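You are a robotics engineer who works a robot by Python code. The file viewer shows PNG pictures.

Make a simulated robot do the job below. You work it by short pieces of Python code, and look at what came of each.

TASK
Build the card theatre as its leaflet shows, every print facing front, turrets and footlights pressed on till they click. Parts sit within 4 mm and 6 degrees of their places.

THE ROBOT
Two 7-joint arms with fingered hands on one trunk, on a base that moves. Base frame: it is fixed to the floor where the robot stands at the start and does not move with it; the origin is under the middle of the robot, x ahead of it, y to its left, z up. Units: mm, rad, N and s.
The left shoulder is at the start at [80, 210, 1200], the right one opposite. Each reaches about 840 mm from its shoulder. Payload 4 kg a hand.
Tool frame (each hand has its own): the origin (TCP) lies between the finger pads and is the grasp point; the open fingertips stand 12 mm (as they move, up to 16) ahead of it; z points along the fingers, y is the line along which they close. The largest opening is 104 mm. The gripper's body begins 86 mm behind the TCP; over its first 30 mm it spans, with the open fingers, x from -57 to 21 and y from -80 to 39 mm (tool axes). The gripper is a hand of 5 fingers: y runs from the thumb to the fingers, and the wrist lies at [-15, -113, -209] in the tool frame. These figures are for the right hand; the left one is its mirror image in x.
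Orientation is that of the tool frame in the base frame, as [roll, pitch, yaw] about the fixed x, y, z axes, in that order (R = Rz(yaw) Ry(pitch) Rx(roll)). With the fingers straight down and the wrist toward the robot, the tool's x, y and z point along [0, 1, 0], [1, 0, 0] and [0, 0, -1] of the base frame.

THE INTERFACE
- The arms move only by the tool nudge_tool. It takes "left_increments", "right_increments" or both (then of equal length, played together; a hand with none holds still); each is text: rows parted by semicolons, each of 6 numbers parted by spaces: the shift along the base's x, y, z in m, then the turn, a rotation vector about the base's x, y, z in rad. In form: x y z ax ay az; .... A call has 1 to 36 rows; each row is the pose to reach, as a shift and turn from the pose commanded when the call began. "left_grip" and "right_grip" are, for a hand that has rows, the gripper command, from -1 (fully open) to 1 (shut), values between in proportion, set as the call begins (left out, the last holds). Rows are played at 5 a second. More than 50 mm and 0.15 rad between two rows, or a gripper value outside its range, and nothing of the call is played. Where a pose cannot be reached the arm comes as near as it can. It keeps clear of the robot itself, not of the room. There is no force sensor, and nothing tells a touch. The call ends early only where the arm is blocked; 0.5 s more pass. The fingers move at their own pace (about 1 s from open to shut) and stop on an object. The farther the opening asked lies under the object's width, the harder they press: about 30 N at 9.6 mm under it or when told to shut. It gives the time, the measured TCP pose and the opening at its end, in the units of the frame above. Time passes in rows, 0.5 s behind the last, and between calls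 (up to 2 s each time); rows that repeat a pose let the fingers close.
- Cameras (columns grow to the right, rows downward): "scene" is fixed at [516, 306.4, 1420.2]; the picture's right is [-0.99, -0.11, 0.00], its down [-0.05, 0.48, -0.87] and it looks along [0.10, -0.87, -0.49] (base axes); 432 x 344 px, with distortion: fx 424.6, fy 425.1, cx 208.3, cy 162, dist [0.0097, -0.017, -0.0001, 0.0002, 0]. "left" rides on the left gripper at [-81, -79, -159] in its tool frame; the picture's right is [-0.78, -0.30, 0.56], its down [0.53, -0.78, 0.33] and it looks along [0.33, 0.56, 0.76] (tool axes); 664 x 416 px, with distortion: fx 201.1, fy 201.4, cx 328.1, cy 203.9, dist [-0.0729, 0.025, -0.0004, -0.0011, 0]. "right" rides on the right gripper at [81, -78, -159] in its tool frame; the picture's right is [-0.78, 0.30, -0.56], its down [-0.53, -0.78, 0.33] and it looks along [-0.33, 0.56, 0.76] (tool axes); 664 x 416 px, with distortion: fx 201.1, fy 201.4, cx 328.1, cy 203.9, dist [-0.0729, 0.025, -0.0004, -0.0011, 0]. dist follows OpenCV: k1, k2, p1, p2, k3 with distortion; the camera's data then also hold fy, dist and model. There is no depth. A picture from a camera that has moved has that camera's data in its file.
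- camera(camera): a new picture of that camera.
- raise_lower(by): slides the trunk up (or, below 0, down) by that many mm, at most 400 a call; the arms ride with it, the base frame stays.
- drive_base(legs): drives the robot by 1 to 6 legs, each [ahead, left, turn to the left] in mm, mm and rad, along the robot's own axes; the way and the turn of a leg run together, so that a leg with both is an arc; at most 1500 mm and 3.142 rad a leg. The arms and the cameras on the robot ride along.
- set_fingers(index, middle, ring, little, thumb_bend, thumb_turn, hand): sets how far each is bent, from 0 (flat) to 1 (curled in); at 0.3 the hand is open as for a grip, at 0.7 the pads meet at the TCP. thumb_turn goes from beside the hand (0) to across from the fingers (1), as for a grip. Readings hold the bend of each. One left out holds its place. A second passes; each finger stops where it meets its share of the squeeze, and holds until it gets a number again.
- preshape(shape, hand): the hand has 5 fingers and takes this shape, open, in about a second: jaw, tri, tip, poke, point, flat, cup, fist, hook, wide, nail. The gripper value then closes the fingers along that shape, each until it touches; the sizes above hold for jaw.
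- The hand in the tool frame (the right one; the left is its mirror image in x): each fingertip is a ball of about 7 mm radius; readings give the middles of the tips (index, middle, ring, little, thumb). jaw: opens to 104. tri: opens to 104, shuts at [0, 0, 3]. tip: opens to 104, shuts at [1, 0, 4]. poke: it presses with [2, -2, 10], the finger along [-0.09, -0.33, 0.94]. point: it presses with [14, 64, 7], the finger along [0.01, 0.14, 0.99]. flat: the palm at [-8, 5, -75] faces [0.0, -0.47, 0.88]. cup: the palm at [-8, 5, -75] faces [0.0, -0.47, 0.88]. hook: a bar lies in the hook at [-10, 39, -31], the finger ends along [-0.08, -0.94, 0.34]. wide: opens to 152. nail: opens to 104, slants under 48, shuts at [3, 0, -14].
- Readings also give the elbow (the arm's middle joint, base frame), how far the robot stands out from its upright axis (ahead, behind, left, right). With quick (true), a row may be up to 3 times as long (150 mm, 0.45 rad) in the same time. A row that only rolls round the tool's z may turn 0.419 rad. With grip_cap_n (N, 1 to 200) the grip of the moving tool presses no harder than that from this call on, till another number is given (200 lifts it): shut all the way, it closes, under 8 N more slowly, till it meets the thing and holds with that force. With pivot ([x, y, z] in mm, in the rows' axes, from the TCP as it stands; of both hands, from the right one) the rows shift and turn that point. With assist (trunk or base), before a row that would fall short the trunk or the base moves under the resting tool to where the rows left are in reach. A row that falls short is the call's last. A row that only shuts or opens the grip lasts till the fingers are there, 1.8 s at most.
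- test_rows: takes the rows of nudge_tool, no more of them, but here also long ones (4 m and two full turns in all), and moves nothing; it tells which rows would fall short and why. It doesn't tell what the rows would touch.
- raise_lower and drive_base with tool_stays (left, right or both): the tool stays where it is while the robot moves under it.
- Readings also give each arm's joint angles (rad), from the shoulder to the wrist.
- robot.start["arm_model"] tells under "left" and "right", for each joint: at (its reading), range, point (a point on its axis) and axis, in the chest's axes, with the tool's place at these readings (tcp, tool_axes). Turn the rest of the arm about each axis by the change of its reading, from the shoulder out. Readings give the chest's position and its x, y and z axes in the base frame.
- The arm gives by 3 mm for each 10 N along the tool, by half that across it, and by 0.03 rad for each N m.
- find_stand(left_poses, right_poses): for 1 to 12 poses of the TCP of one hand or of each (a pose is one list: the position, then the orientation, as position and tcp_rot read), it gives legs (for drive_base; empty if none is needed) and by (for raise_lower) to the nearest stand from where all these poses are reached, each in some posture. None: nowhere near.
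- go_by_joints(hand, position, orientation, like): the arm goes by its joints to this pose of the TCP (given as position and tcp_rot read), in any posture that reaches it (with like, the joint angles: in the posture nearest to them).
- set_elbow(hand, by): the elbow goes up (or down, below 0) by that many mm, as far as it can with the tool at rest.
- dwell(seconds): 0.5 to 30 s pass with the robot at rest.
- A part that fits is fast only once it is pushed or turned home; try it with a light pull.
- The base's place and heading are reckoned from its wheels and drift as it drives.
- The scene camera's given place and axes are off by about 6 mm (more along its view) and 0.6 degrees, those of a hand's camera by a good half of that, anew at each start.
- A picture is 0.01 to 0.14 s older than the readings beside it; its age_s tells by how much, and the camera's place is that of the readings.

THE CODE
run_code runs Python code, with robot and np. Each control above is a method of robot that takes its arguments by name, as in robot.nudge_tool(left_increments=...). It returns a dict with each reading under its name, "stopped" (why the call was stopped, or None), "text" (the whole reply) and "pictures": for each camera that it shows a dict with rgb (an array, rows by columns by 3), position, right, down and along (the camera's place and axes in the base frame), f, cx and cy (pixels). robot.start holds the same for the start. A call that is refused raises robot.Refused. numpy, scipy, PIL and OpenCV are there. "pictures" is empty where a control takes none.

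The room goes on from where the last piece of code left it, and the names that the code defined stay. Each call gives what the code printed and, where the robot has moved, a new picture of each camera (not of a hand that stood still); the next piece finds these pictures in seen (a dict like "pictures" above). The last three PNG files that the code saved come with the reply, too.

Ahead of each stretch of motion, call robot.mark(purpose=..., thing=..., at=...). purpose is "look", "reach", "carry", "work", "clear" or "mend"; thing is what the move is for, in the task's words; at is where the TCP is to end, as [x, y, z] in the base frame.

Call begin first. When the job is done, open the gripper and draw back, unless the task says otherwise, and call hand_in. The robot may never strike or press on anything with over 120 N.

Request:
begin()

```text
The code runs in /workdir/runs/start0.
clock: 0.0
left_position: [423.7, -67.6, 1061.3]
left_tcp_rot: [-3.14, -0.002, 1.571]
left_finger_gap: 103.6
left_shape: jaw
left_bend: [0.3, 0.3, 0.3, 0.3, 0.3, 0.97]
left_fingertips: [[-5.2, 58.1, 2.9], [11.1, 59.2, 3.8], [28.3, 60.3, 0.0], [42.8, 56.8, -19.8], [0.0, -59.0, 1.3]]
left_joint angles: [-1.059, 0.918, 0.267, 1.756, -0.766, -2.012, 0.279]
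left_elbow: [186.6, 11.4, 1000.3]
right_position: [350.5, -479.5, 1128.5]
right_tcp_rot: [-3.14, -0.002, 1.57]
right_finger_gap: 103.5
right_shape: jaw
right_bend: [0.3, 0.3, 0.3, 0.3, 0.3, 0.97]
right_fingertips: [[6.2, 58.3, 3.3], [-11.3, 59.1, 3.6], [-28.6, 58.9, 0.7], [-42.3, 57.5, -19.6], [0.0, -59.5, 2.8]]
right_joint angles: [1.459, 1.187, -0.471, 1.763, 1.25, -2.012, -0.112]
right_elbow: [101.0, -480.1, 1072.3]
trunk travel left (down, up): [-575.0, 265.0]
robot x, y, heading: [-0.2, -0.3, 0.003]
stands out: [499.0, 270.0, 298.0, 548.0]
chest position: [1.9, -2.8, 1199.5]
chest axes: [[1.0, 0.0, -0.0018], [0.0, 1.0, 0.002], [0.0018, -0.002, 1.0]]
at 0 s; pictures: scene, right, left
```

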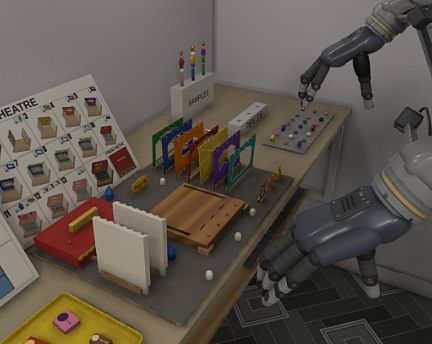

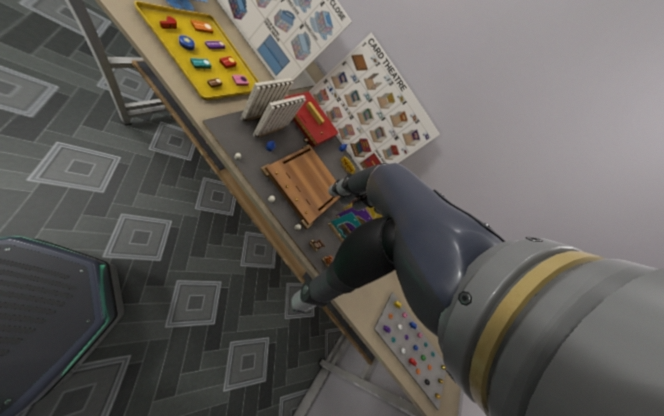

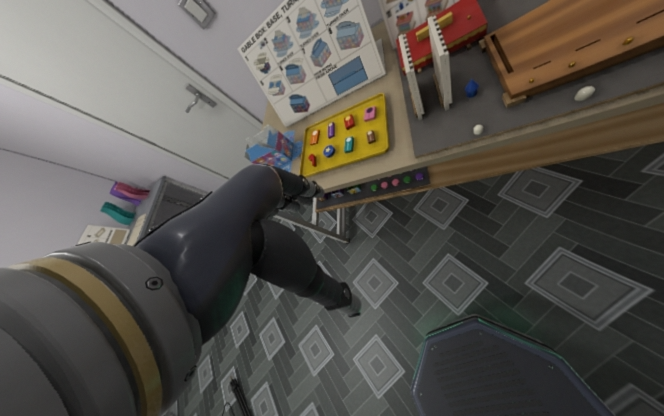

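```python
import numpy as np, cv2
from PIL import Image
print(robot.start.keys())
P=robot.start['pictures']
for k,v in P.items():
    print(k,{a:(b if a!='rgb' else b.shape) for a,b in v.items()})
def up(img,box=None,s=3,name='a.png'):
    if box is not None:
        img=img[box[1]:box[3],box[0]:box[2]]
    o=cv2.resize(img,None,fx=s,fy=s,interpolation=cv2.INTER_CUBIC)
    Image.fromarray(o).save(name)
up(P['scene']['rgb'],None,3,'scene0.png')
up(P['right']['rgb'],(190,0,450,280),5,'right0.png')
up(P['left']['rgb'],(330,0,664,200),4,'left0.png')
print(robot.start['arm_model'])
```

```text
dict_keys(['stopped', 'text', 'clock', 'left_position', 'left_tcp_rot', 'left_finger_gap', 'left_shape', 'left_bend', 'left_fingertips', 'left_joint angles', 'left_elbow', 'right_position', 'right_tcp_rot', 'right_finger_gap', 'right_shape', 'right_bend', 'right_fingertips', 'right_joint angles', 'right_elbow', 'trunk travel left (down, up)', 'robot x, y, heading', 'stands out', 'chest position', 'chest axes', 'pictures', 'arm_model'])
scene {'position': array([ 516. ,  306.4, 1420.2]), 'right': array([-0.9939, -0.1102,  0.    ]), 'down': array([-0.0537,  0.4843, -0.8732]), 'along': array([ 0.0963, -0.8679, -0.4873]), 'f': 424.6, 'cx': 208.3, 'cy': 162.0, 'fy': 425.1, 'dist': array([ 0.0097, -0.017 , -0.0001,  0.0002,  0.    ]), 'model': 'radial', 'age_s': 0.047, 'rgb': (344, 432, 3)}
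right {'position': array([ 273.1, -397.2, 1288.2]), 'right': array([ 0.2965, -0.7765,  0.5561]), 'down': array([-0.7767, -0.5347, -0.3327]), 'along': array([ 0.5557, -0.3333, -0.7616]), 'f': 201.1, 'cx': 328.1, 'cy': 203.9, 'fy': 201.4, 'dist': array([-0.0729,  0.025 , -0.0004, -0.0011,  0.    ]), 'model': 'radial', 'age_s': 0.044, 'rgb': (416, 664, 3)}
left {'position': array([ 345.1, -149. , 1218.7]), 'right': array([-0.2966, -0.7751, -0.5577]), 'down': array([-0.7761,  0.536 , -0.3323]), 'along': array([ 0.5565,  0.3343, -0.7606]), 'f': 201.1, 'cx': 328.1, 'cy': 203.9, 'fy': 201.4, 'dist': array([-0.0729,  0.025 , -0.0004, -0.0011,  0.    ]), 'model': 'radial', 'age_s': 0.026, 'rgb': (416, 664, 3)}
{'left': {'at': [-1.06011, 0.91804, 0.26616, 1.75545, -0.76533, -2.01271, 0.27995], 'range': [[-1.8675, 1.8675], [-1.15192, 2.16421], [-2.56563, 2.56563], [0.03491, 2.56563], [-2.86234, 2.86234], [-2.00713, 2.00713], [-3.00197, 3.00197]], 'point': [[77.8, 212.6, 69.8], [77.9, 212.5, -0.2], [112.9, 150.0, -54.7], [184.4, 11.8, -197.1], [216.6, 3.1, -104.9], [305.2, -47.3, 71.8], [347.5, -47.5, 16.0]], 'axis': [[-0.0018, 0.002, 1.0], [-0.8724, -0.4888, -0.0005], [-0.3894, 0.6943, 0.6052], [-0.7639, -0.6106, 0.2089], [-0.4344, 0.247, -0.8662], [-0.2203, -0.9616, -0.1638], [-0.6037, 0.0025, 0.7972]], 'slides': [False, False, False, False, False, False, False], 'tcp': [419.2, -62.9, -137.1], 'tool_axes': [[0.0001, 1.0, -0.0031], [1.0, -0.0001, 0.0024], [0.0024, -0.0031, -1.0]]}, 'right': {'at': [1.45892, 1.18717, -0.47072, 1.76208, 1.24913, -2.01271, -0.1124], 'range': [[-1.8675, 1.8675], [-1.15192, 2.16421], [-2.56563, 2.56563], [0.03491, 2.56563], [-2.86234, 2.86234], [-2.00713, 2.00713], [-3.00197, 3.00197]], 'point': [[77.8, -207.4, 70.7], [77.9, -207.5, 0.7], [87.3, -290.6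, -32.8], [99.4, -478.6, -127.6], [139.5, -469.0, -38.6], [232.9, -489.1, 141.7], [275.1, -489.3, 85.9]], 'axis': [[0.0018, -0.002, -1.0], [-0.9937, -0.1116, -0.0015], [0.1042, -0.9223, -0.3722], [-0.8675, -0.2673, 0.4196], [0.4578, -0.0988, 0.8835], [-0.0894, -0.9939, -0.0648], [0.6037, -0.0024, -0.7972]], 'slides': [False, False, False, False, False, False, False], 'tcp': [346.8, -474.7, -67.3], 'tool_axes': [[0.0, 1.0, -0.003], [1.0, 0.0, 0.0024], [0.0024, -0.003, -1.0]]}}
at 0 s; pictures: scene0.png, right0.png, left0.png
```

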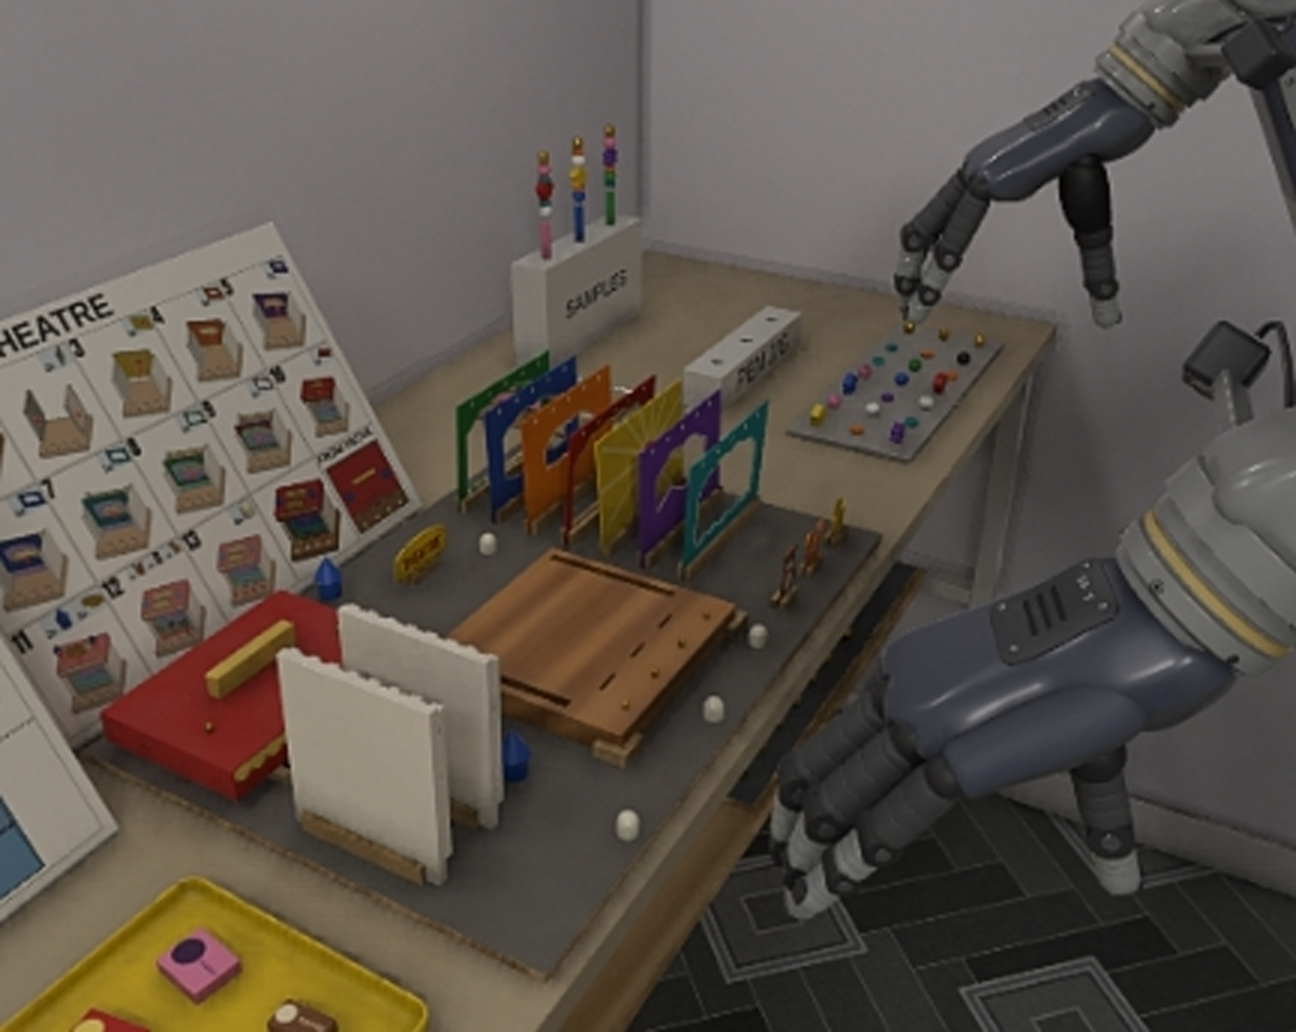

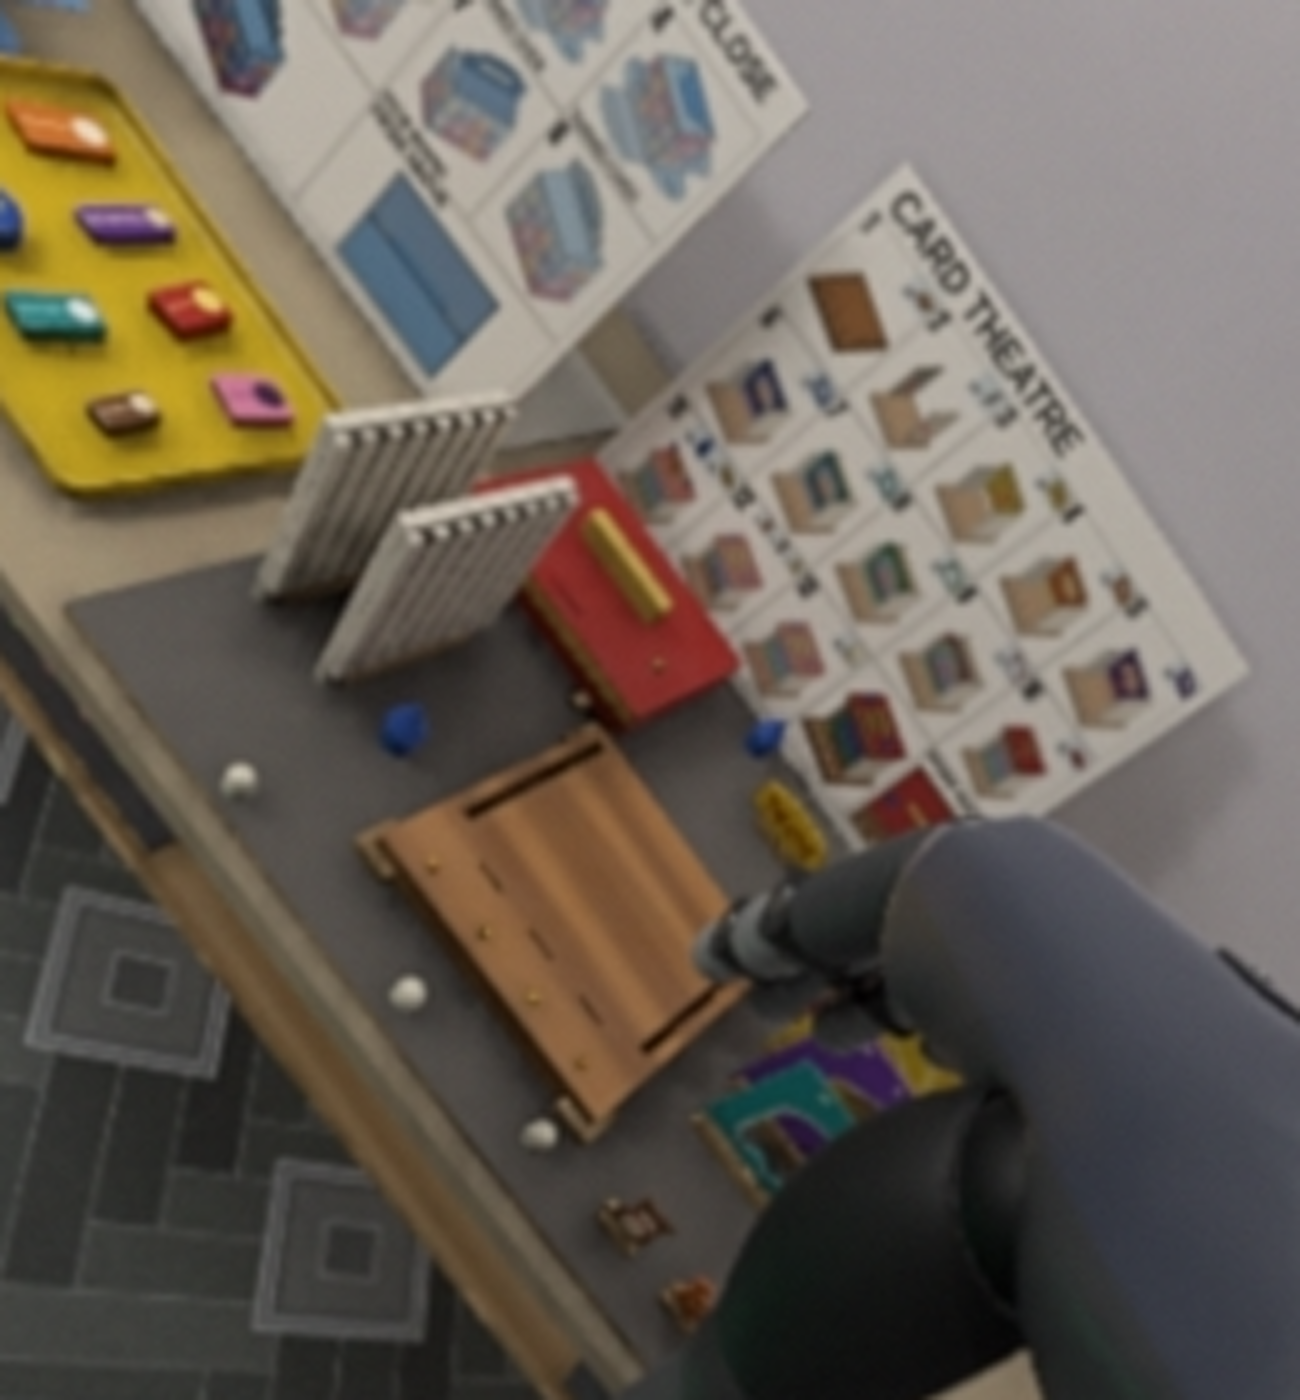

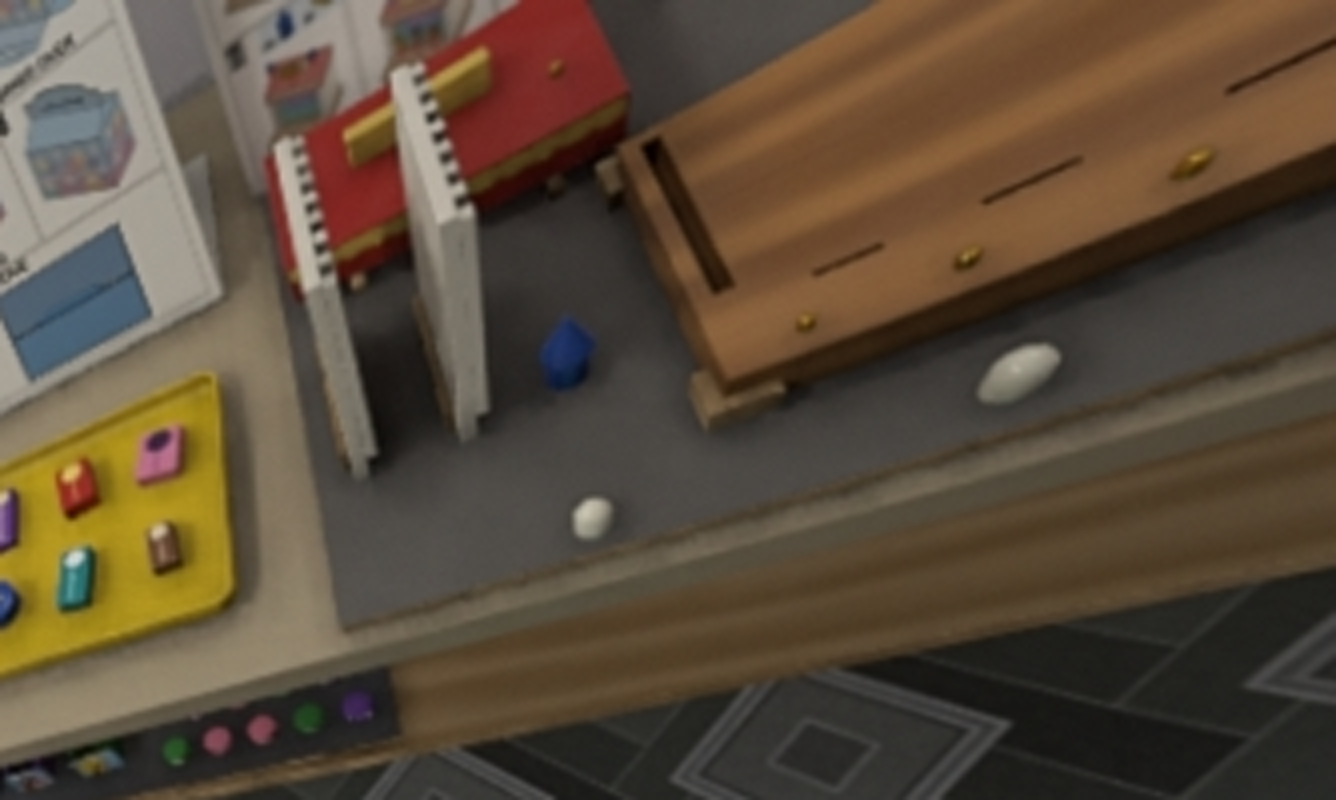

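```python
src=r'''
import numpy as np, cv2
from PIL import Image
from scipy.spatial.transform import Rotation as Rot
def Kof(c): return np.array([[c['f'],0,c['cx']],[0,c.get('fy',c['f']),c['cy']],[0,0,1.]])
def Rof(c): return np.array([c['right'],c['down'],c['along']],float)  # rows
def undist(c,uv):
    uv=np.array(uv,float).reshape(-1,2)
    xd=(uv[:,0]-c['cx'])/c['f']; yd=(uv[:,1]-c['cy'])/c['fy']
    k1,k2,p1,p2,k3=c['dist']
    x=xd.copy(); y=yd.copy()
    for i in range(60):
        r2=x*x+y*y; rad=1+k1*r2+k2*r2**2+k3*r2**3
        dx=2*p1*x*y+p2*(r2+2*x*x); dy=p1*(r2+2*y*y)+2*p2*x*y
        x=x+0.7*((xd-dx)/rad-x); y=y+0.7*((yd-dy)/rad-y)
    return np.stack([x,y],1)
def ray(c,uv):
    n=undist(c,uv)
    d=np.c_[n,np.ones(len(n))]@Rof(c)
    d/=np.linalg.norm(d,axis=1,keepdims=True)
    return d if np.ndim(uv)>1 else d[0]
def proj(c,X):
    X0=np.array(X,float); X=X0.reshape(-1,3)
    q=(X-np.array(c['position']))@Rof(c).T
    x=q[:,0]/q[:,2]; y=q[:,1]/q[:,2]
    k1,k2,p1,p2,k3=c['dist']
    r2=x*x+y*y; rad=1+k1*r2+k2*r2**2+k3*r2**3
    xd=x*rad+2*p1*x*y+p2*(r2+2*x*x); yd=y*rad+p1*(r2+2*y*y)+2*p2*x*y
    uv=np.stack([xd*c['f']+c['cx'],yd*c['fy']+c['cy']],1)
    uv[q[:,2]<=0]=-1e4
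    return uv.reshape(X0.shape[:-1]+(2,))
def onz(c,uv,z):
    d=ray(c,uv); p=np.array(c['position'])
    t=(z-p[2])/d[...,2]
    return p+d*t[...,None] if np.ndim(t) else p+d*t
def onplane(c,uv,p0,n):
    d=ray(c,uv); p=np.array(c['position']); n=np.array(n,float)
    t=((np.array(p0)-p)@n)/(d@n)
    return p+d*t[...,None] if np.ndim(t) else p+d*t
def tri(obs):
    A=np.zeros((3,3)); b=np.zeros(3)
    for c,uv in obs:
        d=ray(c,uv); M=np.eye(3)-np.outer(d,d); A+=M; b+=M@np.array(c['position'])
    X=np.linalg.solve(A,b)
    return X,[np.round(proj(c,X)-np.array(uv),1) for c,uv in obs]
def up(img,box=None,s=3,name='a.png',grid=0,gain=1.0):
    if box is None: box=(0,0,img.shape[1],img.shape[0])
    im=img[box[1]:box[3],box[0]:box[2]]
    o=cv2.resize(im,None,fx=s,fy=s,interpolation=cv2.INTER_CUBIC)
    if gain!=1: o=np.clip(o.astype(float)*gain,0,255).astype(np.uint8)
    o=np.ascontiguousarray(o)
    if grid:
        for u in range((box[0]//grid+1)*grid,box[2],grid):
            x=int((u-box[0]+.5)*s); cv2.line(o,(x,0),(x,10),(255,255,0),1); cv2.putText(o,str(u),(x-12,22),0,0.4,(255,255,0),1)
            for v in range((box[1]//grid+1)*grid,box[3],grid):
                y=int((v-box[1]+.5)*s); cv2.circle(o,(x,y),1,(0,255,255),-1)
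        for v in range((box[1]//grid+1)*grid,box[3],grid):
            y=int((v-box[1]+.5)*s); cv2.line(o,(0,y),(10,y),(255,255,0),1); cv2.putText(o,str(v),(12,y+4),0,0.4,(255,255,0),1)
    if name: Image.fromarray(o).save(name)
    return o
def warp(c,o,ex,ey,W,H,s=2.0,name=None,gain=1.0,grid=0,lab=None):
    # picture of plane: pixel (i,j) = o+ex*i/s+ey*j/s
    i,j=np.meshgrid(np.arange(int(W*s))/s,np.arange(int(H*s))/s)
    X=np.array(o,float)+i[...,None]*np.array(ex,float)+j[...,None]*np.array(ey,float)
    uv=proj(c,X).astype(np.float32)
    im=cv2.remap(c['rgb'],uv[...,0],uv[...,1],cv2.INTER_CUBIC)
    if gain!=1: im=np.clip(im.astype(float)*gain,0,255).astype(np.uint8)
    if name: Image.fromarray(im).save(name)
    return im
def top(c,z,x0,x1,y0,y1,s=2.0,name=None,gain=1.0,grid=20):
    # up = +x, right = -y
    im=np.ascontiguousarray(warp(c,[x1,y1,z],[0,-1,0],[-1,0,0],y1-y0,x1-x0,s,None,gain))
    if grid:
        for y in range(int(np.ceil(y0/grid))*grid,int(y1),grid):
            px=int(round((y1-y)*s)); cv2.putText(im,str(y),(px-14,12),0,0.36,(255,255,0),1)
            for x in range(int(np.ceil(x0/grid))*grid,int(x1),grid):
                cv2.circle(im,(px,int(round((x1-x)*s))),1,(0,255,255),-1)
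        for x in range(int(np.ceil(x0/grid))*grid,int(x1),grid):
            cv2.putText(im,str(x),(0,int(round((x1-x)*s))+4),0,0.36,(255,255,0),1)
    if name: Image.fromarray(im).save(name)
    return im
def save(im,name): Image.fromarray(im).save(name)
def Reul(rpy): return Rot.from_euler('xyz',rpy).as_matrix()
def eul(R): return Rot.from_matrix(R).as_euler('xyz')
def Rv(v): return Rot.from_rotvec(v).as_matrix()
def Rz(a): return Rv([0,0,a])
def Ry(a): return Rv([0,a,0])
def Rx(a): return Rv([a,0,0])
'''
open('h.py','w').write(src); exec(src)
np.set_printoptions(precision=2,suppress=True,linewidth=160)
S0,R0,L0=P['scene'],P['right'],P['left']
def s_(x,y): return (x/3-.33,y/3-.33)
def r_(x,y): return (190+x/5-.4,y/5-.4)
def l_(x,y): return (330+x/4-.38,y/4-.38)
pts={'fl1':[(S0,s_(627,825)),(R0,r_(239,780)),(L0,l_(592,518))],
'fl2':[(S0,s_(713,709)),(R0,r_(408,993)),(L0,l_(1018,373))],
'fl3':[(S0,s_(758,635)),(R0,r_(540,1134))],
'peg1':[(S0,s_(625,705)),(R0,r_(433,866)),(L0,l_(805,322))],
'peg2':[(S0,s_(654,673)),(R0,r_(484,932)),(L0,l_(967,257))],
'peg3':[(S0,s_(681,644)),(R0,r_(533,996)),(L0,l_(1192,162))],
'peg4':[(S0,s_(708,616)),(R0,r_(580,1061))],
'matNL':[(S0,s_(545,975)),(R0,r_(68,606)),(L0,l_(343,628))],
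'tur1':[(S0,s_(516,757)),(R0,r_(404,730)),(L0,l_(567,355))],
'tur2':[(S0,s_(328,580)),(R0,r_(764,738))],
'leafTR':[(S0,s_(273,223)),(R0,r_(1250,668))],
'roofpeg':[(R0,r_(658,665)),(L0,l_(556,68))],
'baseFL':[(S0,s_(620,739)),(R0,r_(382,836)),(L0,l_(728,385))],
}
for k,v in pts.items(): print(k,*tri(v))
a=robot.camera(camera='scene')['pictures']['scene']; b=robot.camera(camera='scene')['pictures']['scene']
print(np.abs(a['rgb'].astype(int)-b['rgb']).mean(),np.abs(a['rgb'].astype(int)-S0['rgb']).mean())
```

```text
fl1 [ 583.23 -323.14  813.13] [array([ 0.9, -1.6]), array([1.4, 0.7]), array([-3.3,  2.4])]
fl2 [ 532.02 -451.47  813.17] [array([ 1. , -1.8]), array([1.4, 0.3]), array([-7.4,  4.7])]
fl3 [ 502.41 -546.12  810.43] [array([0. , 0.1]), array([ 0.1, -0. ])]
peg1 [ 595.97 -426.64  830.79] [array([ 0.9, -1.7]), array([1.4, 0.2]), array([-4.5,  4.2])]
peg2 [ 578.47 -467.4   831.04] [array([ 0.8, -1.9]), array([1.2, 0.3]), array([-6.7,  5.5])]
peg3 [ 560.87 -506.97  831.63] [array([ 0.8, -2.2]), array([1.1, 0.3]), array([-11.7,   8.3])]
peg4 [ 543.74 -544.27  827.53] [array([-0.1, -0. ]), array([-0.,  0.])]
matNL [ 619.74 -205.22  802.01] [array([ 0.7, -1.3]), array([1.2, 1. ]), array([-2.1,  1.2])]
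tur1 [ 668.09 -372.72  821.41] [array([ 0.4, -1.8]), array([1. , 0.4]), array([-2.5,  2.9])]
tur2 [ 870.8  -575.38  817.8 ] [array([0. , 0.1]), array([ 0.1, -0. ])]
leafTR [ 967.6  -799.89 1061.6 ] [array([-0.3, -1.2]), array([-0.9,  0.4])]
roofpeg [ 807.61 -472.09  860.24] [array([ 0.3, -0.4]), array([0.3, 0.7])]
baseFL [ 596.41 -396.31  824.27] [array([ 0.8, -1.7]), array([1.1, 0.6]), array([-4.,  3.])]
0.7999838501291989 0.7976735213896067
at 0 s; pictures: none, as the robot has not moved
```

```python
import time
def shot(cam,n=6):
    ims=[];c=None
    for i in range(n):
        r=robot.camera(camera=cam); c=dict(r['pictures'][cam]); ims.append(c['rgb'].astype(float))
    c['f32']=np.mean(ims,0).astype(np.float32)
    c['rgb']=np.clip(c['f32']+.5,0,255).astype(np.uint8)
    c['r']={k:v for k,v in r.items() if k not in('pictures',)}
    return c
t=time.time()
S0=shot('scene',16);R0=shot('right',16);L0=shot('left',16)
print(time.time()-t, S0['r'].keys()); print(S0['r']['text'])
a=top(S0,800,430,1100,-850,-100,1.5,None,1.5,50); b=top(R0,800,430,1100,-850,-100,1.5,None,1.5,50)
save(a,'a.png');save(b,'b.png')
up(S0['rgb'],(0,60,150,260),8,'c.png',gain=1.5)
```

```text
22.015409469604492 dict_keys(['stopped', 'text', 'taken'])
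taken
at 0 s; pictures: a.png, b.png, c.png
```

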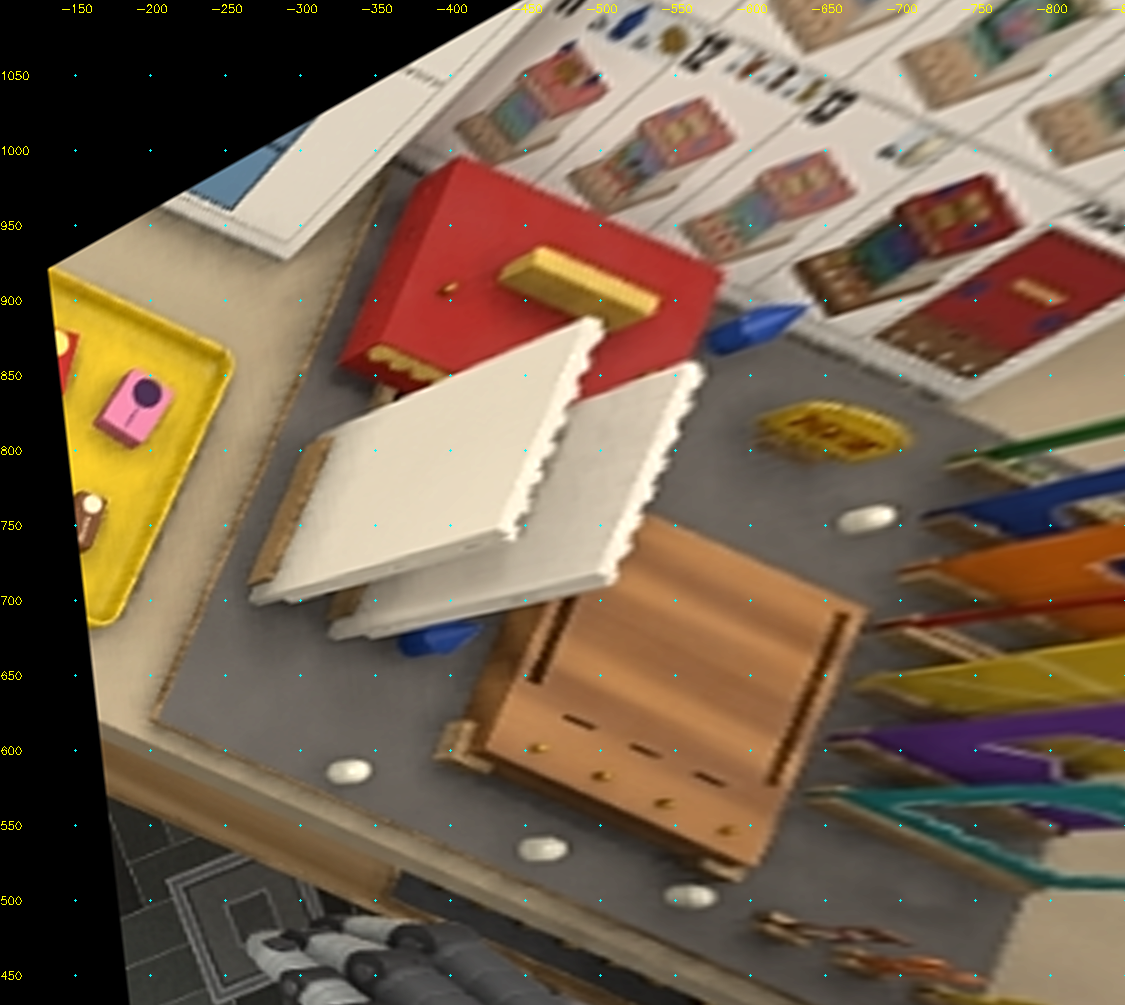

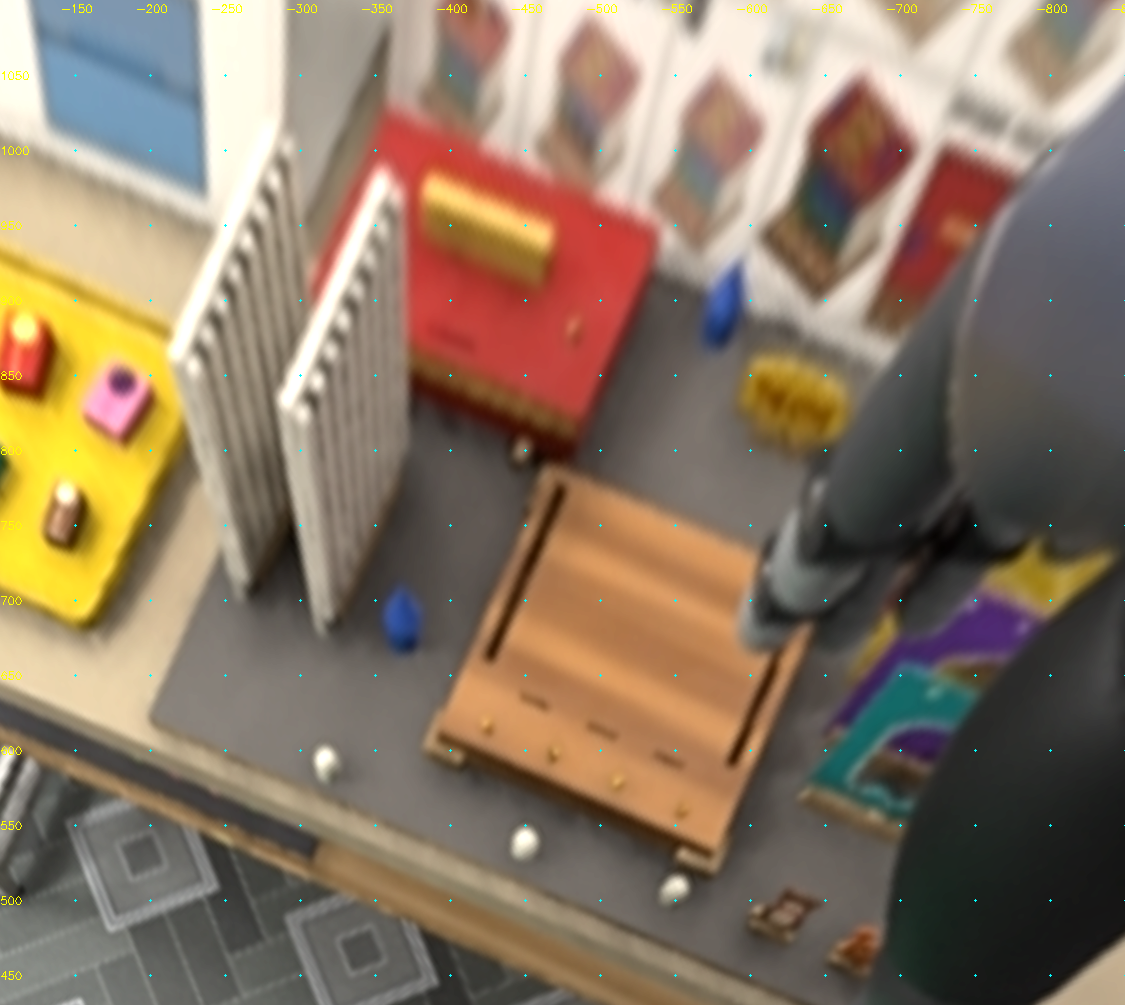

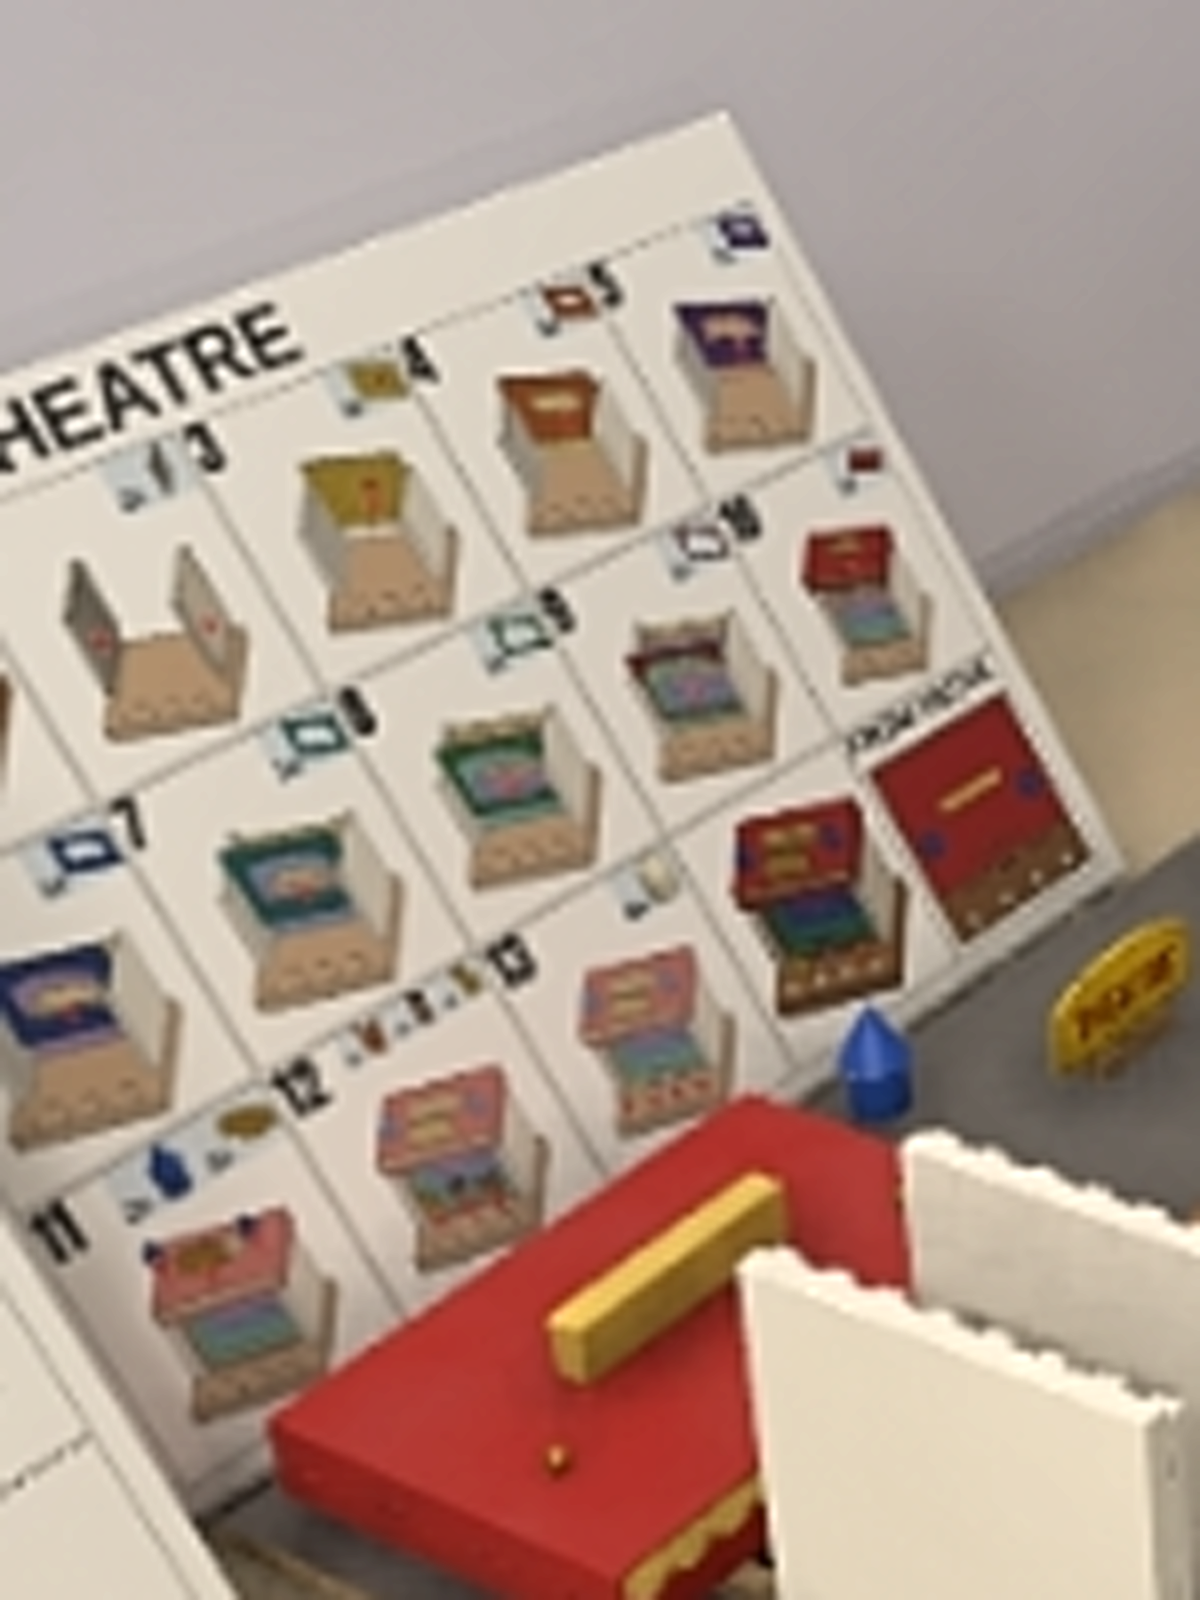

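```python
src=r'''
from scipy.optimize import least_squares
AM=robot.start['arm_model']
def fk(h,q,full=False):
    m=AM[h]; R=np.eye(3); t=np.zeros(3); pts=[]
    for i in range(7):
        p=np.array(m['point'][i]); a=np.array(m['axis'][i]); a=a/np.linalg.norm(a)
        pts.append(R@p+t)
        Ri=Rv(a*(q[i]-m['at'][i])); ti=p-Ri@p
        t=R@ti+t; R=R@Ri
    T=R@np.array(m['tcp'])+t; RT=R@np.array(m['tool_axes']).T
    return (T,RT,pts) if full else (T,RT)
def ik(h,p,R,q0,w=0.02,qref=None):
    m=AM[h]; lo,hi=np.array(m['range']).T
    mid=(lo+hi)/2; hw=(hi-lo)/2
    def f(q):
        T,RT=fk(h,q)
        return np.r_[(T-p)/10,Rot.from_matrix(RT@R.T).as_rotvec()*30,w*((q-mid)/hw)**3*10]
    s=least_squares(f,np.clip(q0,lo+1e-3,hi-1e-3),bounds=(lo,hi),max_nfev=80)
    T,RT=fk(h,s.x)
    return s.x,np.linalg.norm(T-p),np.linalg.norm(Rot.from_matrix(RT@R.T).as_rotvec()),np.min(np.minimum(s.x-lo,hi-s.x))
RD=np.array([[0,1,0],[1,0,0],[0,0,-1.]]).T
'''
open('k.py','w').write(src); exec(src)
print(np.array(AM['left']['tool_axes']))
pl={'left':[('wallA',802,21,930,-90),('wallB+',799,-37,930,90),('wallB+ up',799,-37,1000,90),('slotL',820,-150,950,-90),('slotR',820,-325,950,-90),('roof',964,-58,870,0),('roofup',900,-150,1060,0),('roofpl',820,-238,990,0),('tur1',760,-91,820,0),('tur2',1024,-201,820,-70),('fl1',662,-77,812,0),('fl2',663,-215,812,0)],
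'right':[('teal',767,-447,920,0),('green',1007,-451,920,0),('ins',770,-238,1090,0),('ins2',870,-238,960,0),('sign',987,-270,840,0),('fig',680,-440,845,0),('fl3',672,-314,812,0),('fl4',951,-328,812,80)]}
for ub,cz in [(300,1250),(300,1330),(250,1250)]:
  print('stand',ub,cz)
  for h in pl:
    q0=np.array([0.3,0.6,0,1.4,0,-0.8,0.])*([-1,1,1,1,1,1,1] if h=='left' else 1)
    for n,u,v,z,yaw in pl[h]:
        q,e,ea,mg=ik(h,np.array([u-ub,v+238,z-cz]),Rz(np.radians(yaw))@RD,q0)
        print(h,n,q,'err %.1f %.3f margin %.2f'%(e,ea,mg),'elbow',fk(h,q,True)[2][3]+[ub,-238,cz])
```

```text
[[ 0.  1. -0.]
 [ 1. -0.  0.]
 [ 0. -0. -1.]]
stand 300 1250
left wallA [ 0.94  1.19 -1.41  1.16  1.79 -1.45 -1.42] err 0.0 0.000 margin 0.56 elbow [ 525.73  209.33 1134.25]
left wallB+ [-1.01  1.15  1.46  1.37 -1.75 -1.38  1.29] err 0.0 0.000 margin 0.62 elbow [ 507.15 -266.82 1125.5 ]
left wallB+ up [-1.    1.3   1.4   1.43 -1.87 -1.45  1.19] err 0.0 0.000 margin 0.56 elbow [ 515.79 -279.25 1166.19]
left slotL [ 0.59  1.16 -1.32  1.24  1.65 -1.31 -1.04] err 0.0 0.000 margin 0.70 elbow [ 594.65  140.91 1124.54]
left slotR [ 0.08  1.11 -1.1   1.04  1.4  -1.23 -0.82] err 0.0 0.000 margin 0.77 elbow [ 641.16   13.06 1109.86]
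left roof [-0.32  0.76  0.56  1.03 -0.27 -1.06 -0.18] err 0.0 0.000 margin 0.94 elbow [ 560.3   -96.63 1021.64]
left roofup [-0.88  1.22  1.06  1.45 -0.9  -1.39 -0.35] err 0.0 0.000 margin 0.62 elbow [ 542.06 -251.39 1138.36]
left roofpl [-1.13  0.82  0.87  1.61 -0.73 -1.45  0.04] err 0.0 0.000 margin 0.56 elbow [ 453.8  -223.12 1036.31]
left tur1 [-0.27  0.01  0.09  1.76 -0.12 -1.14  0.2 ] err 0.0 0.000 margin 0.80 elbow [361.42 -23.28 949.61]
left tur2 [-0.1   1.2  -0.47  0.03  1.15 -0.93 -1.42] err 43.1 0.096 margin 0.00 elbow [ 650.63  -44.68 1124.77]
left fl1 [-0.06 -0.36 -0.11  2.01 -0.15 -1.02  0.18] err 0.0 0.000 margin 0.55 elbow [254.81 -16.68 975.63]
left fl2 [ 0.26 -0.18 -0.93  1.83 -0.54 -1.21  0.68] err 0.0 0.000 margin 0.74 elbow [311.96 -27.52 956.47]
right teal [ 0.65  0.22 -0.66  1.96  0.11 -1.48  0.07] err 0.0 0.000 margin 0.53 elbow [ 409.99 -485.48  954.4 ]
right green [ 0.23  0.95 -0.46  0.85  0.3  -1.09  0.13] err 0.0 0.000 margin 0.82 elbow [ 603.44 -507.31 1061.69]
right ins [-1.34  1.17  1.01  1.8  -1.1  -1.54 -0.2 ] err 0.0 0.000 margin 0.47 elbow [ 424.12 -176.66 1124.35]
right ins2 [-0.48  0.68  0.02  1.4  -0.28 -1.49  0.4 ] err 0.0 0.000 margin 0.51 elbow [ 531.46 -365.88 1004.77]
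right sign [-0.2   0.9  -0.34  0.63 -0.03 -0.92  0.51] err 0.0 0.000 margin 0.59 elbow [ 598.76 -407.18 1050.29]
right fig [-0.06 -0.27  0.09  2.07  0.04 -1.15 -0.02] err 0.0 0.000 margin 0.50 elbow [ 278.87 -450.23  966.81]
right fl3 [ 0.25 -0.27 -0.67  1.91 -0.42 -1.09  0.42] err 0.0 0.000 margin 0.66 elbow [ 282.19 -433.88  965.87]
right fl4 [-0.01  1.17 -0.07  0.03  0.77 -1.15 -1.66] err 8.8 0.022 margin 0.00 elbow [ 645.94 -445.29 1114.45]
stand 300 1330
left wallA [ 0.89  1.02 -1.38  1.02  1.66 -1.4  -1.57] err 0.0 0.000 margin 0.61 elbow [ 521.88  184.07 1169.47]
left wallB+ [-0.98  0.96  1.46  1.24 -1.61 -1.34  1.43] err 0.0 0.000 margin 0.67 elbow [ 497.9  -240.88 1157.75]
left wallB+ up [-1.01  1.13  1.47  1.36 -1.74 -1.38  1.3 ] err 0.0 0.000 margin 0.63 elbow [ 505.94 -264.29 1199.49]
left slotL [ 0.55  0.98 -1.29  1.12  1.52 -1.25 -1.19] err 0.0 0.000 margin 0.75 elbow [ 577.75  119.3  1158.17]
left slotR [-0.    0.93 -0.94  0.91  1.23 -1.18 -0.98] err 0.0 0.000 margin 0.83 elbow [ 612.32  -10.09 1142.21]
left roof [-0.29  0.72  0.59  0.81 -0.27 -0.82 -0.18] err 0.0 0.000 margin 0.78 elbow [ 553.83  -89.47 1094.55]
left roofup [-0.77  0.87  0.82  1.43 -0.57 -1.37 -0.15] err 0.0 0.000 margin 0.63 elbow [ 527.33 -189.36 1126.79]
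left roofpl [-0.98  0.54  0.61  1.53 -0.51 -1.35  0.28] err 0.0 0.000 margin 0.66 elbow [ 447.8  -149.37 1064.92]
left tur1 [ 0.14 -0.03 -0.32  1.53 -0.15 -0.87  0.23] err 0.0 0.000 margin 1.04 elbow [ 350.39  -23.98 1030.41]
left tur2 [-0.11  1.08 -0.53  0.03  1.27 -0.79 -1.52] err 67.6 0.136 margin 0.00 elbow [ 634.47  -43.47 1174.14]
left fl1 [-0.16 -0.36 -0.03  1.75 -0.18 -0.76  0.28] err 0.0 0.000 margin 0.79 elbow [ 255.3    -5.36 1056.01]
left fl2 [-0.   -0.16 -0.67  1.58 -0.57 -0.98  0.85] err 0.0 0.000 margin 0.99 elbow [ 313.98  -13.79 1036.25]
right teal [ 0.32  0.04 -0.27  1.8   0.04 -1.2  -0.05] err 0.0 0.000 margin 0.77 elbow [ 369.94 -448.91 1030.13]
right green [ 0.15  0.88 -0.33  0.67  0.22 -0.88  0.06] err 0.0 0.000 margin 0.63 elbow [ 593.52 -485.83 1125.04]
right ins [-0.93  0.61  0.42  1.81 -0.54 -1.73  0.24] err 0.1 0.000 margin 0.28 elbow [ 465.62 -313.97 1074.96]
right ins2 [-0.37  0.56 -0.16  1.3  -0.23 -1.29  0.53] err 0.0 0.000 margin 0.72 elbow [ 513.53 -397.47 1066.68]
right sign [-0.31  0.97 -0.07  0.22 -0.28 -0.59  0.55] err 0.1 0.000 margin 0.18 elbow [ 602.99 -376.5  1143.67]
right fig [ 0.02 -0.32  0.02  1.83  0.04 -0.87 -0.05] err 0.0 0.000 margin 0.74 elbow [ 266.1  -442.97 1051.57]
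right fl3 [-0.15 -0.24 -0.33  1.65 -0.44 -0.88  0.63] err 0.0 0.000 margin 0.91 elbow [ 291.57 -465.64 1043.36]
right fl4 [-0.02  1.04  0.12  0.03  0.63 -1.   -1.76] err 32.4 0.074 margin 0.00 elbow [ 627.13 -439.2  1162.61]
stand 250 1250
left wallA [ 0.75  1.22 -1.31  0.88  1.78 -1.49 -1.52] err 0.0 0.000 margin 0.51 elbow [ 519.48  178.66 1140.39]
left wallB+ [-0.84  1.17  1.37  1.13 -1.76 -1.42  1.37] err 0.0 0.000 margin 0.59 elbow [ 498.04 -242.76 1130.44]
left wallB+ up [-0.85  1.31  1.34  1.19 -1.87 -1.48  1.27] err 0.0 0.000 margin 0.52 elbow [ 504.9  -255.13 1170.22]
left slotL [ 0.43  1.19 -1.21  0.95  1.65 -1.36 -1.18] err 0.0 0.000 margin 0.65 elbow [ 571.61  106.34 1133.23]
left slotR [-0.04  1.2  -1.01  0.72  1.44 -1.25 -1.01] err 0.0 0.000 margin 0.68 elbow [ 603.9   -21.17 1130.71]
left roof [-0.27  0.98  0.72  0.7  -0.45 -0.91 -0.21] err 0.0 0.000 margin 0.66 elbow [ 556.04 -103.14 1070.04]
left roofup [-0.73  1.26  0.99  1.2  -0.87 -1.33 -0.26] err 0.0 0.000 margin 0.68 elbow [ 527.14 -225.93 1147.22]
left roofpl [-1.08  1.02  1.05  1.41 -0.87 -1.27 -0.06] err 0.0 0.000 margin 0.73 elbow [ 430.06 -255.7  1085.59]
left tur1 [-0.5   0.18  0.39  1.59 -0.14 -1.12  0.1 ] err 0.0 0.000 margin 0.88 elbow [357.16 -50.46 951.62]
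left tur2 [-0.1   1.21 -0.61  0.03  1.29 -0.87 -1.43] err 76.3 0.165 margin 0.00 elbow [ 603.25  -41.48 1130.19]
left fl1 [ 0.17 -0.18 -0.29  1.89 -0.12 -1.07  0.12] err 0.0 0.000 margin 0.68 elbow [256.01 -33.02 957.96]
left fl2 [-0.47  0.03 -0.2   1.71 -0.4  -1.24  0.71] err 0.0 0.000 margin 0.77 elbow [321.22 -18.1  949.31]
right teal [ 0.63  0.41 -0.72  1.77  0.18 -1.43  0.18] err 0.0 0.000 margin 0.57 elbow [ 405.12 -518.09  969.3 ]
right green [ 0.09  1.16 -0.25  0.42  0.22 -0.92  0.02] err 0.0 0.000 margin 0.38 elbow [ 593.39 -474.36 1112.53]
right ins [-0.82  0.93  0.4   1.62 -0.61 -1.81  0.11] err 0.1 0.000 margin 0.20 elbow [ 479.72 -273.07 1056.76]
right ins2 [ 0.    0.96 -0.82  1.18  0.23 -1.4   0.76] err 0.0 0.000 margin 0.61 elbow [ 565.29 -461.3  1066.82]
right sign [-0.29  1.21  0.3   0.03 -0.58 -0.63  0.46] err 3.2 0.006 margin 0.00 elbow [ 588.85 -361.09 1127.49]
right fig [-0.25 -0.09  0.27  1.93  0.03 -1.2  -0.01] err 0.0 0.000 margin 0.64 elbow [ 283.26 -452.04  953.4 ]
right fl3 [ 0.28 -0.06 -0.72  1.78 -0.32 -1.15  0.46] err 0.0 0.000 margin 0.78 elbow [ 291.67 -449.21  952.21]
right fl4 [-0.02  1.19  0.35  0.03  0.36 -1.09 -1.67] err 39.4 0.094 margin 0.00 elbow [ 598.96 -433.68 1121.11]
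at 0 s; pictures: none, as the robot has not moved
```

```python
up(R0['rgb'],(0,0,400,416),3,'a.png',grid=20,gain=1.6)
up(L0['rgb'],(280,100,664,416),3,'b.png',grid=20,gain=1.6)
```

```text
at 0 s; pictures: a.png, b.png
```

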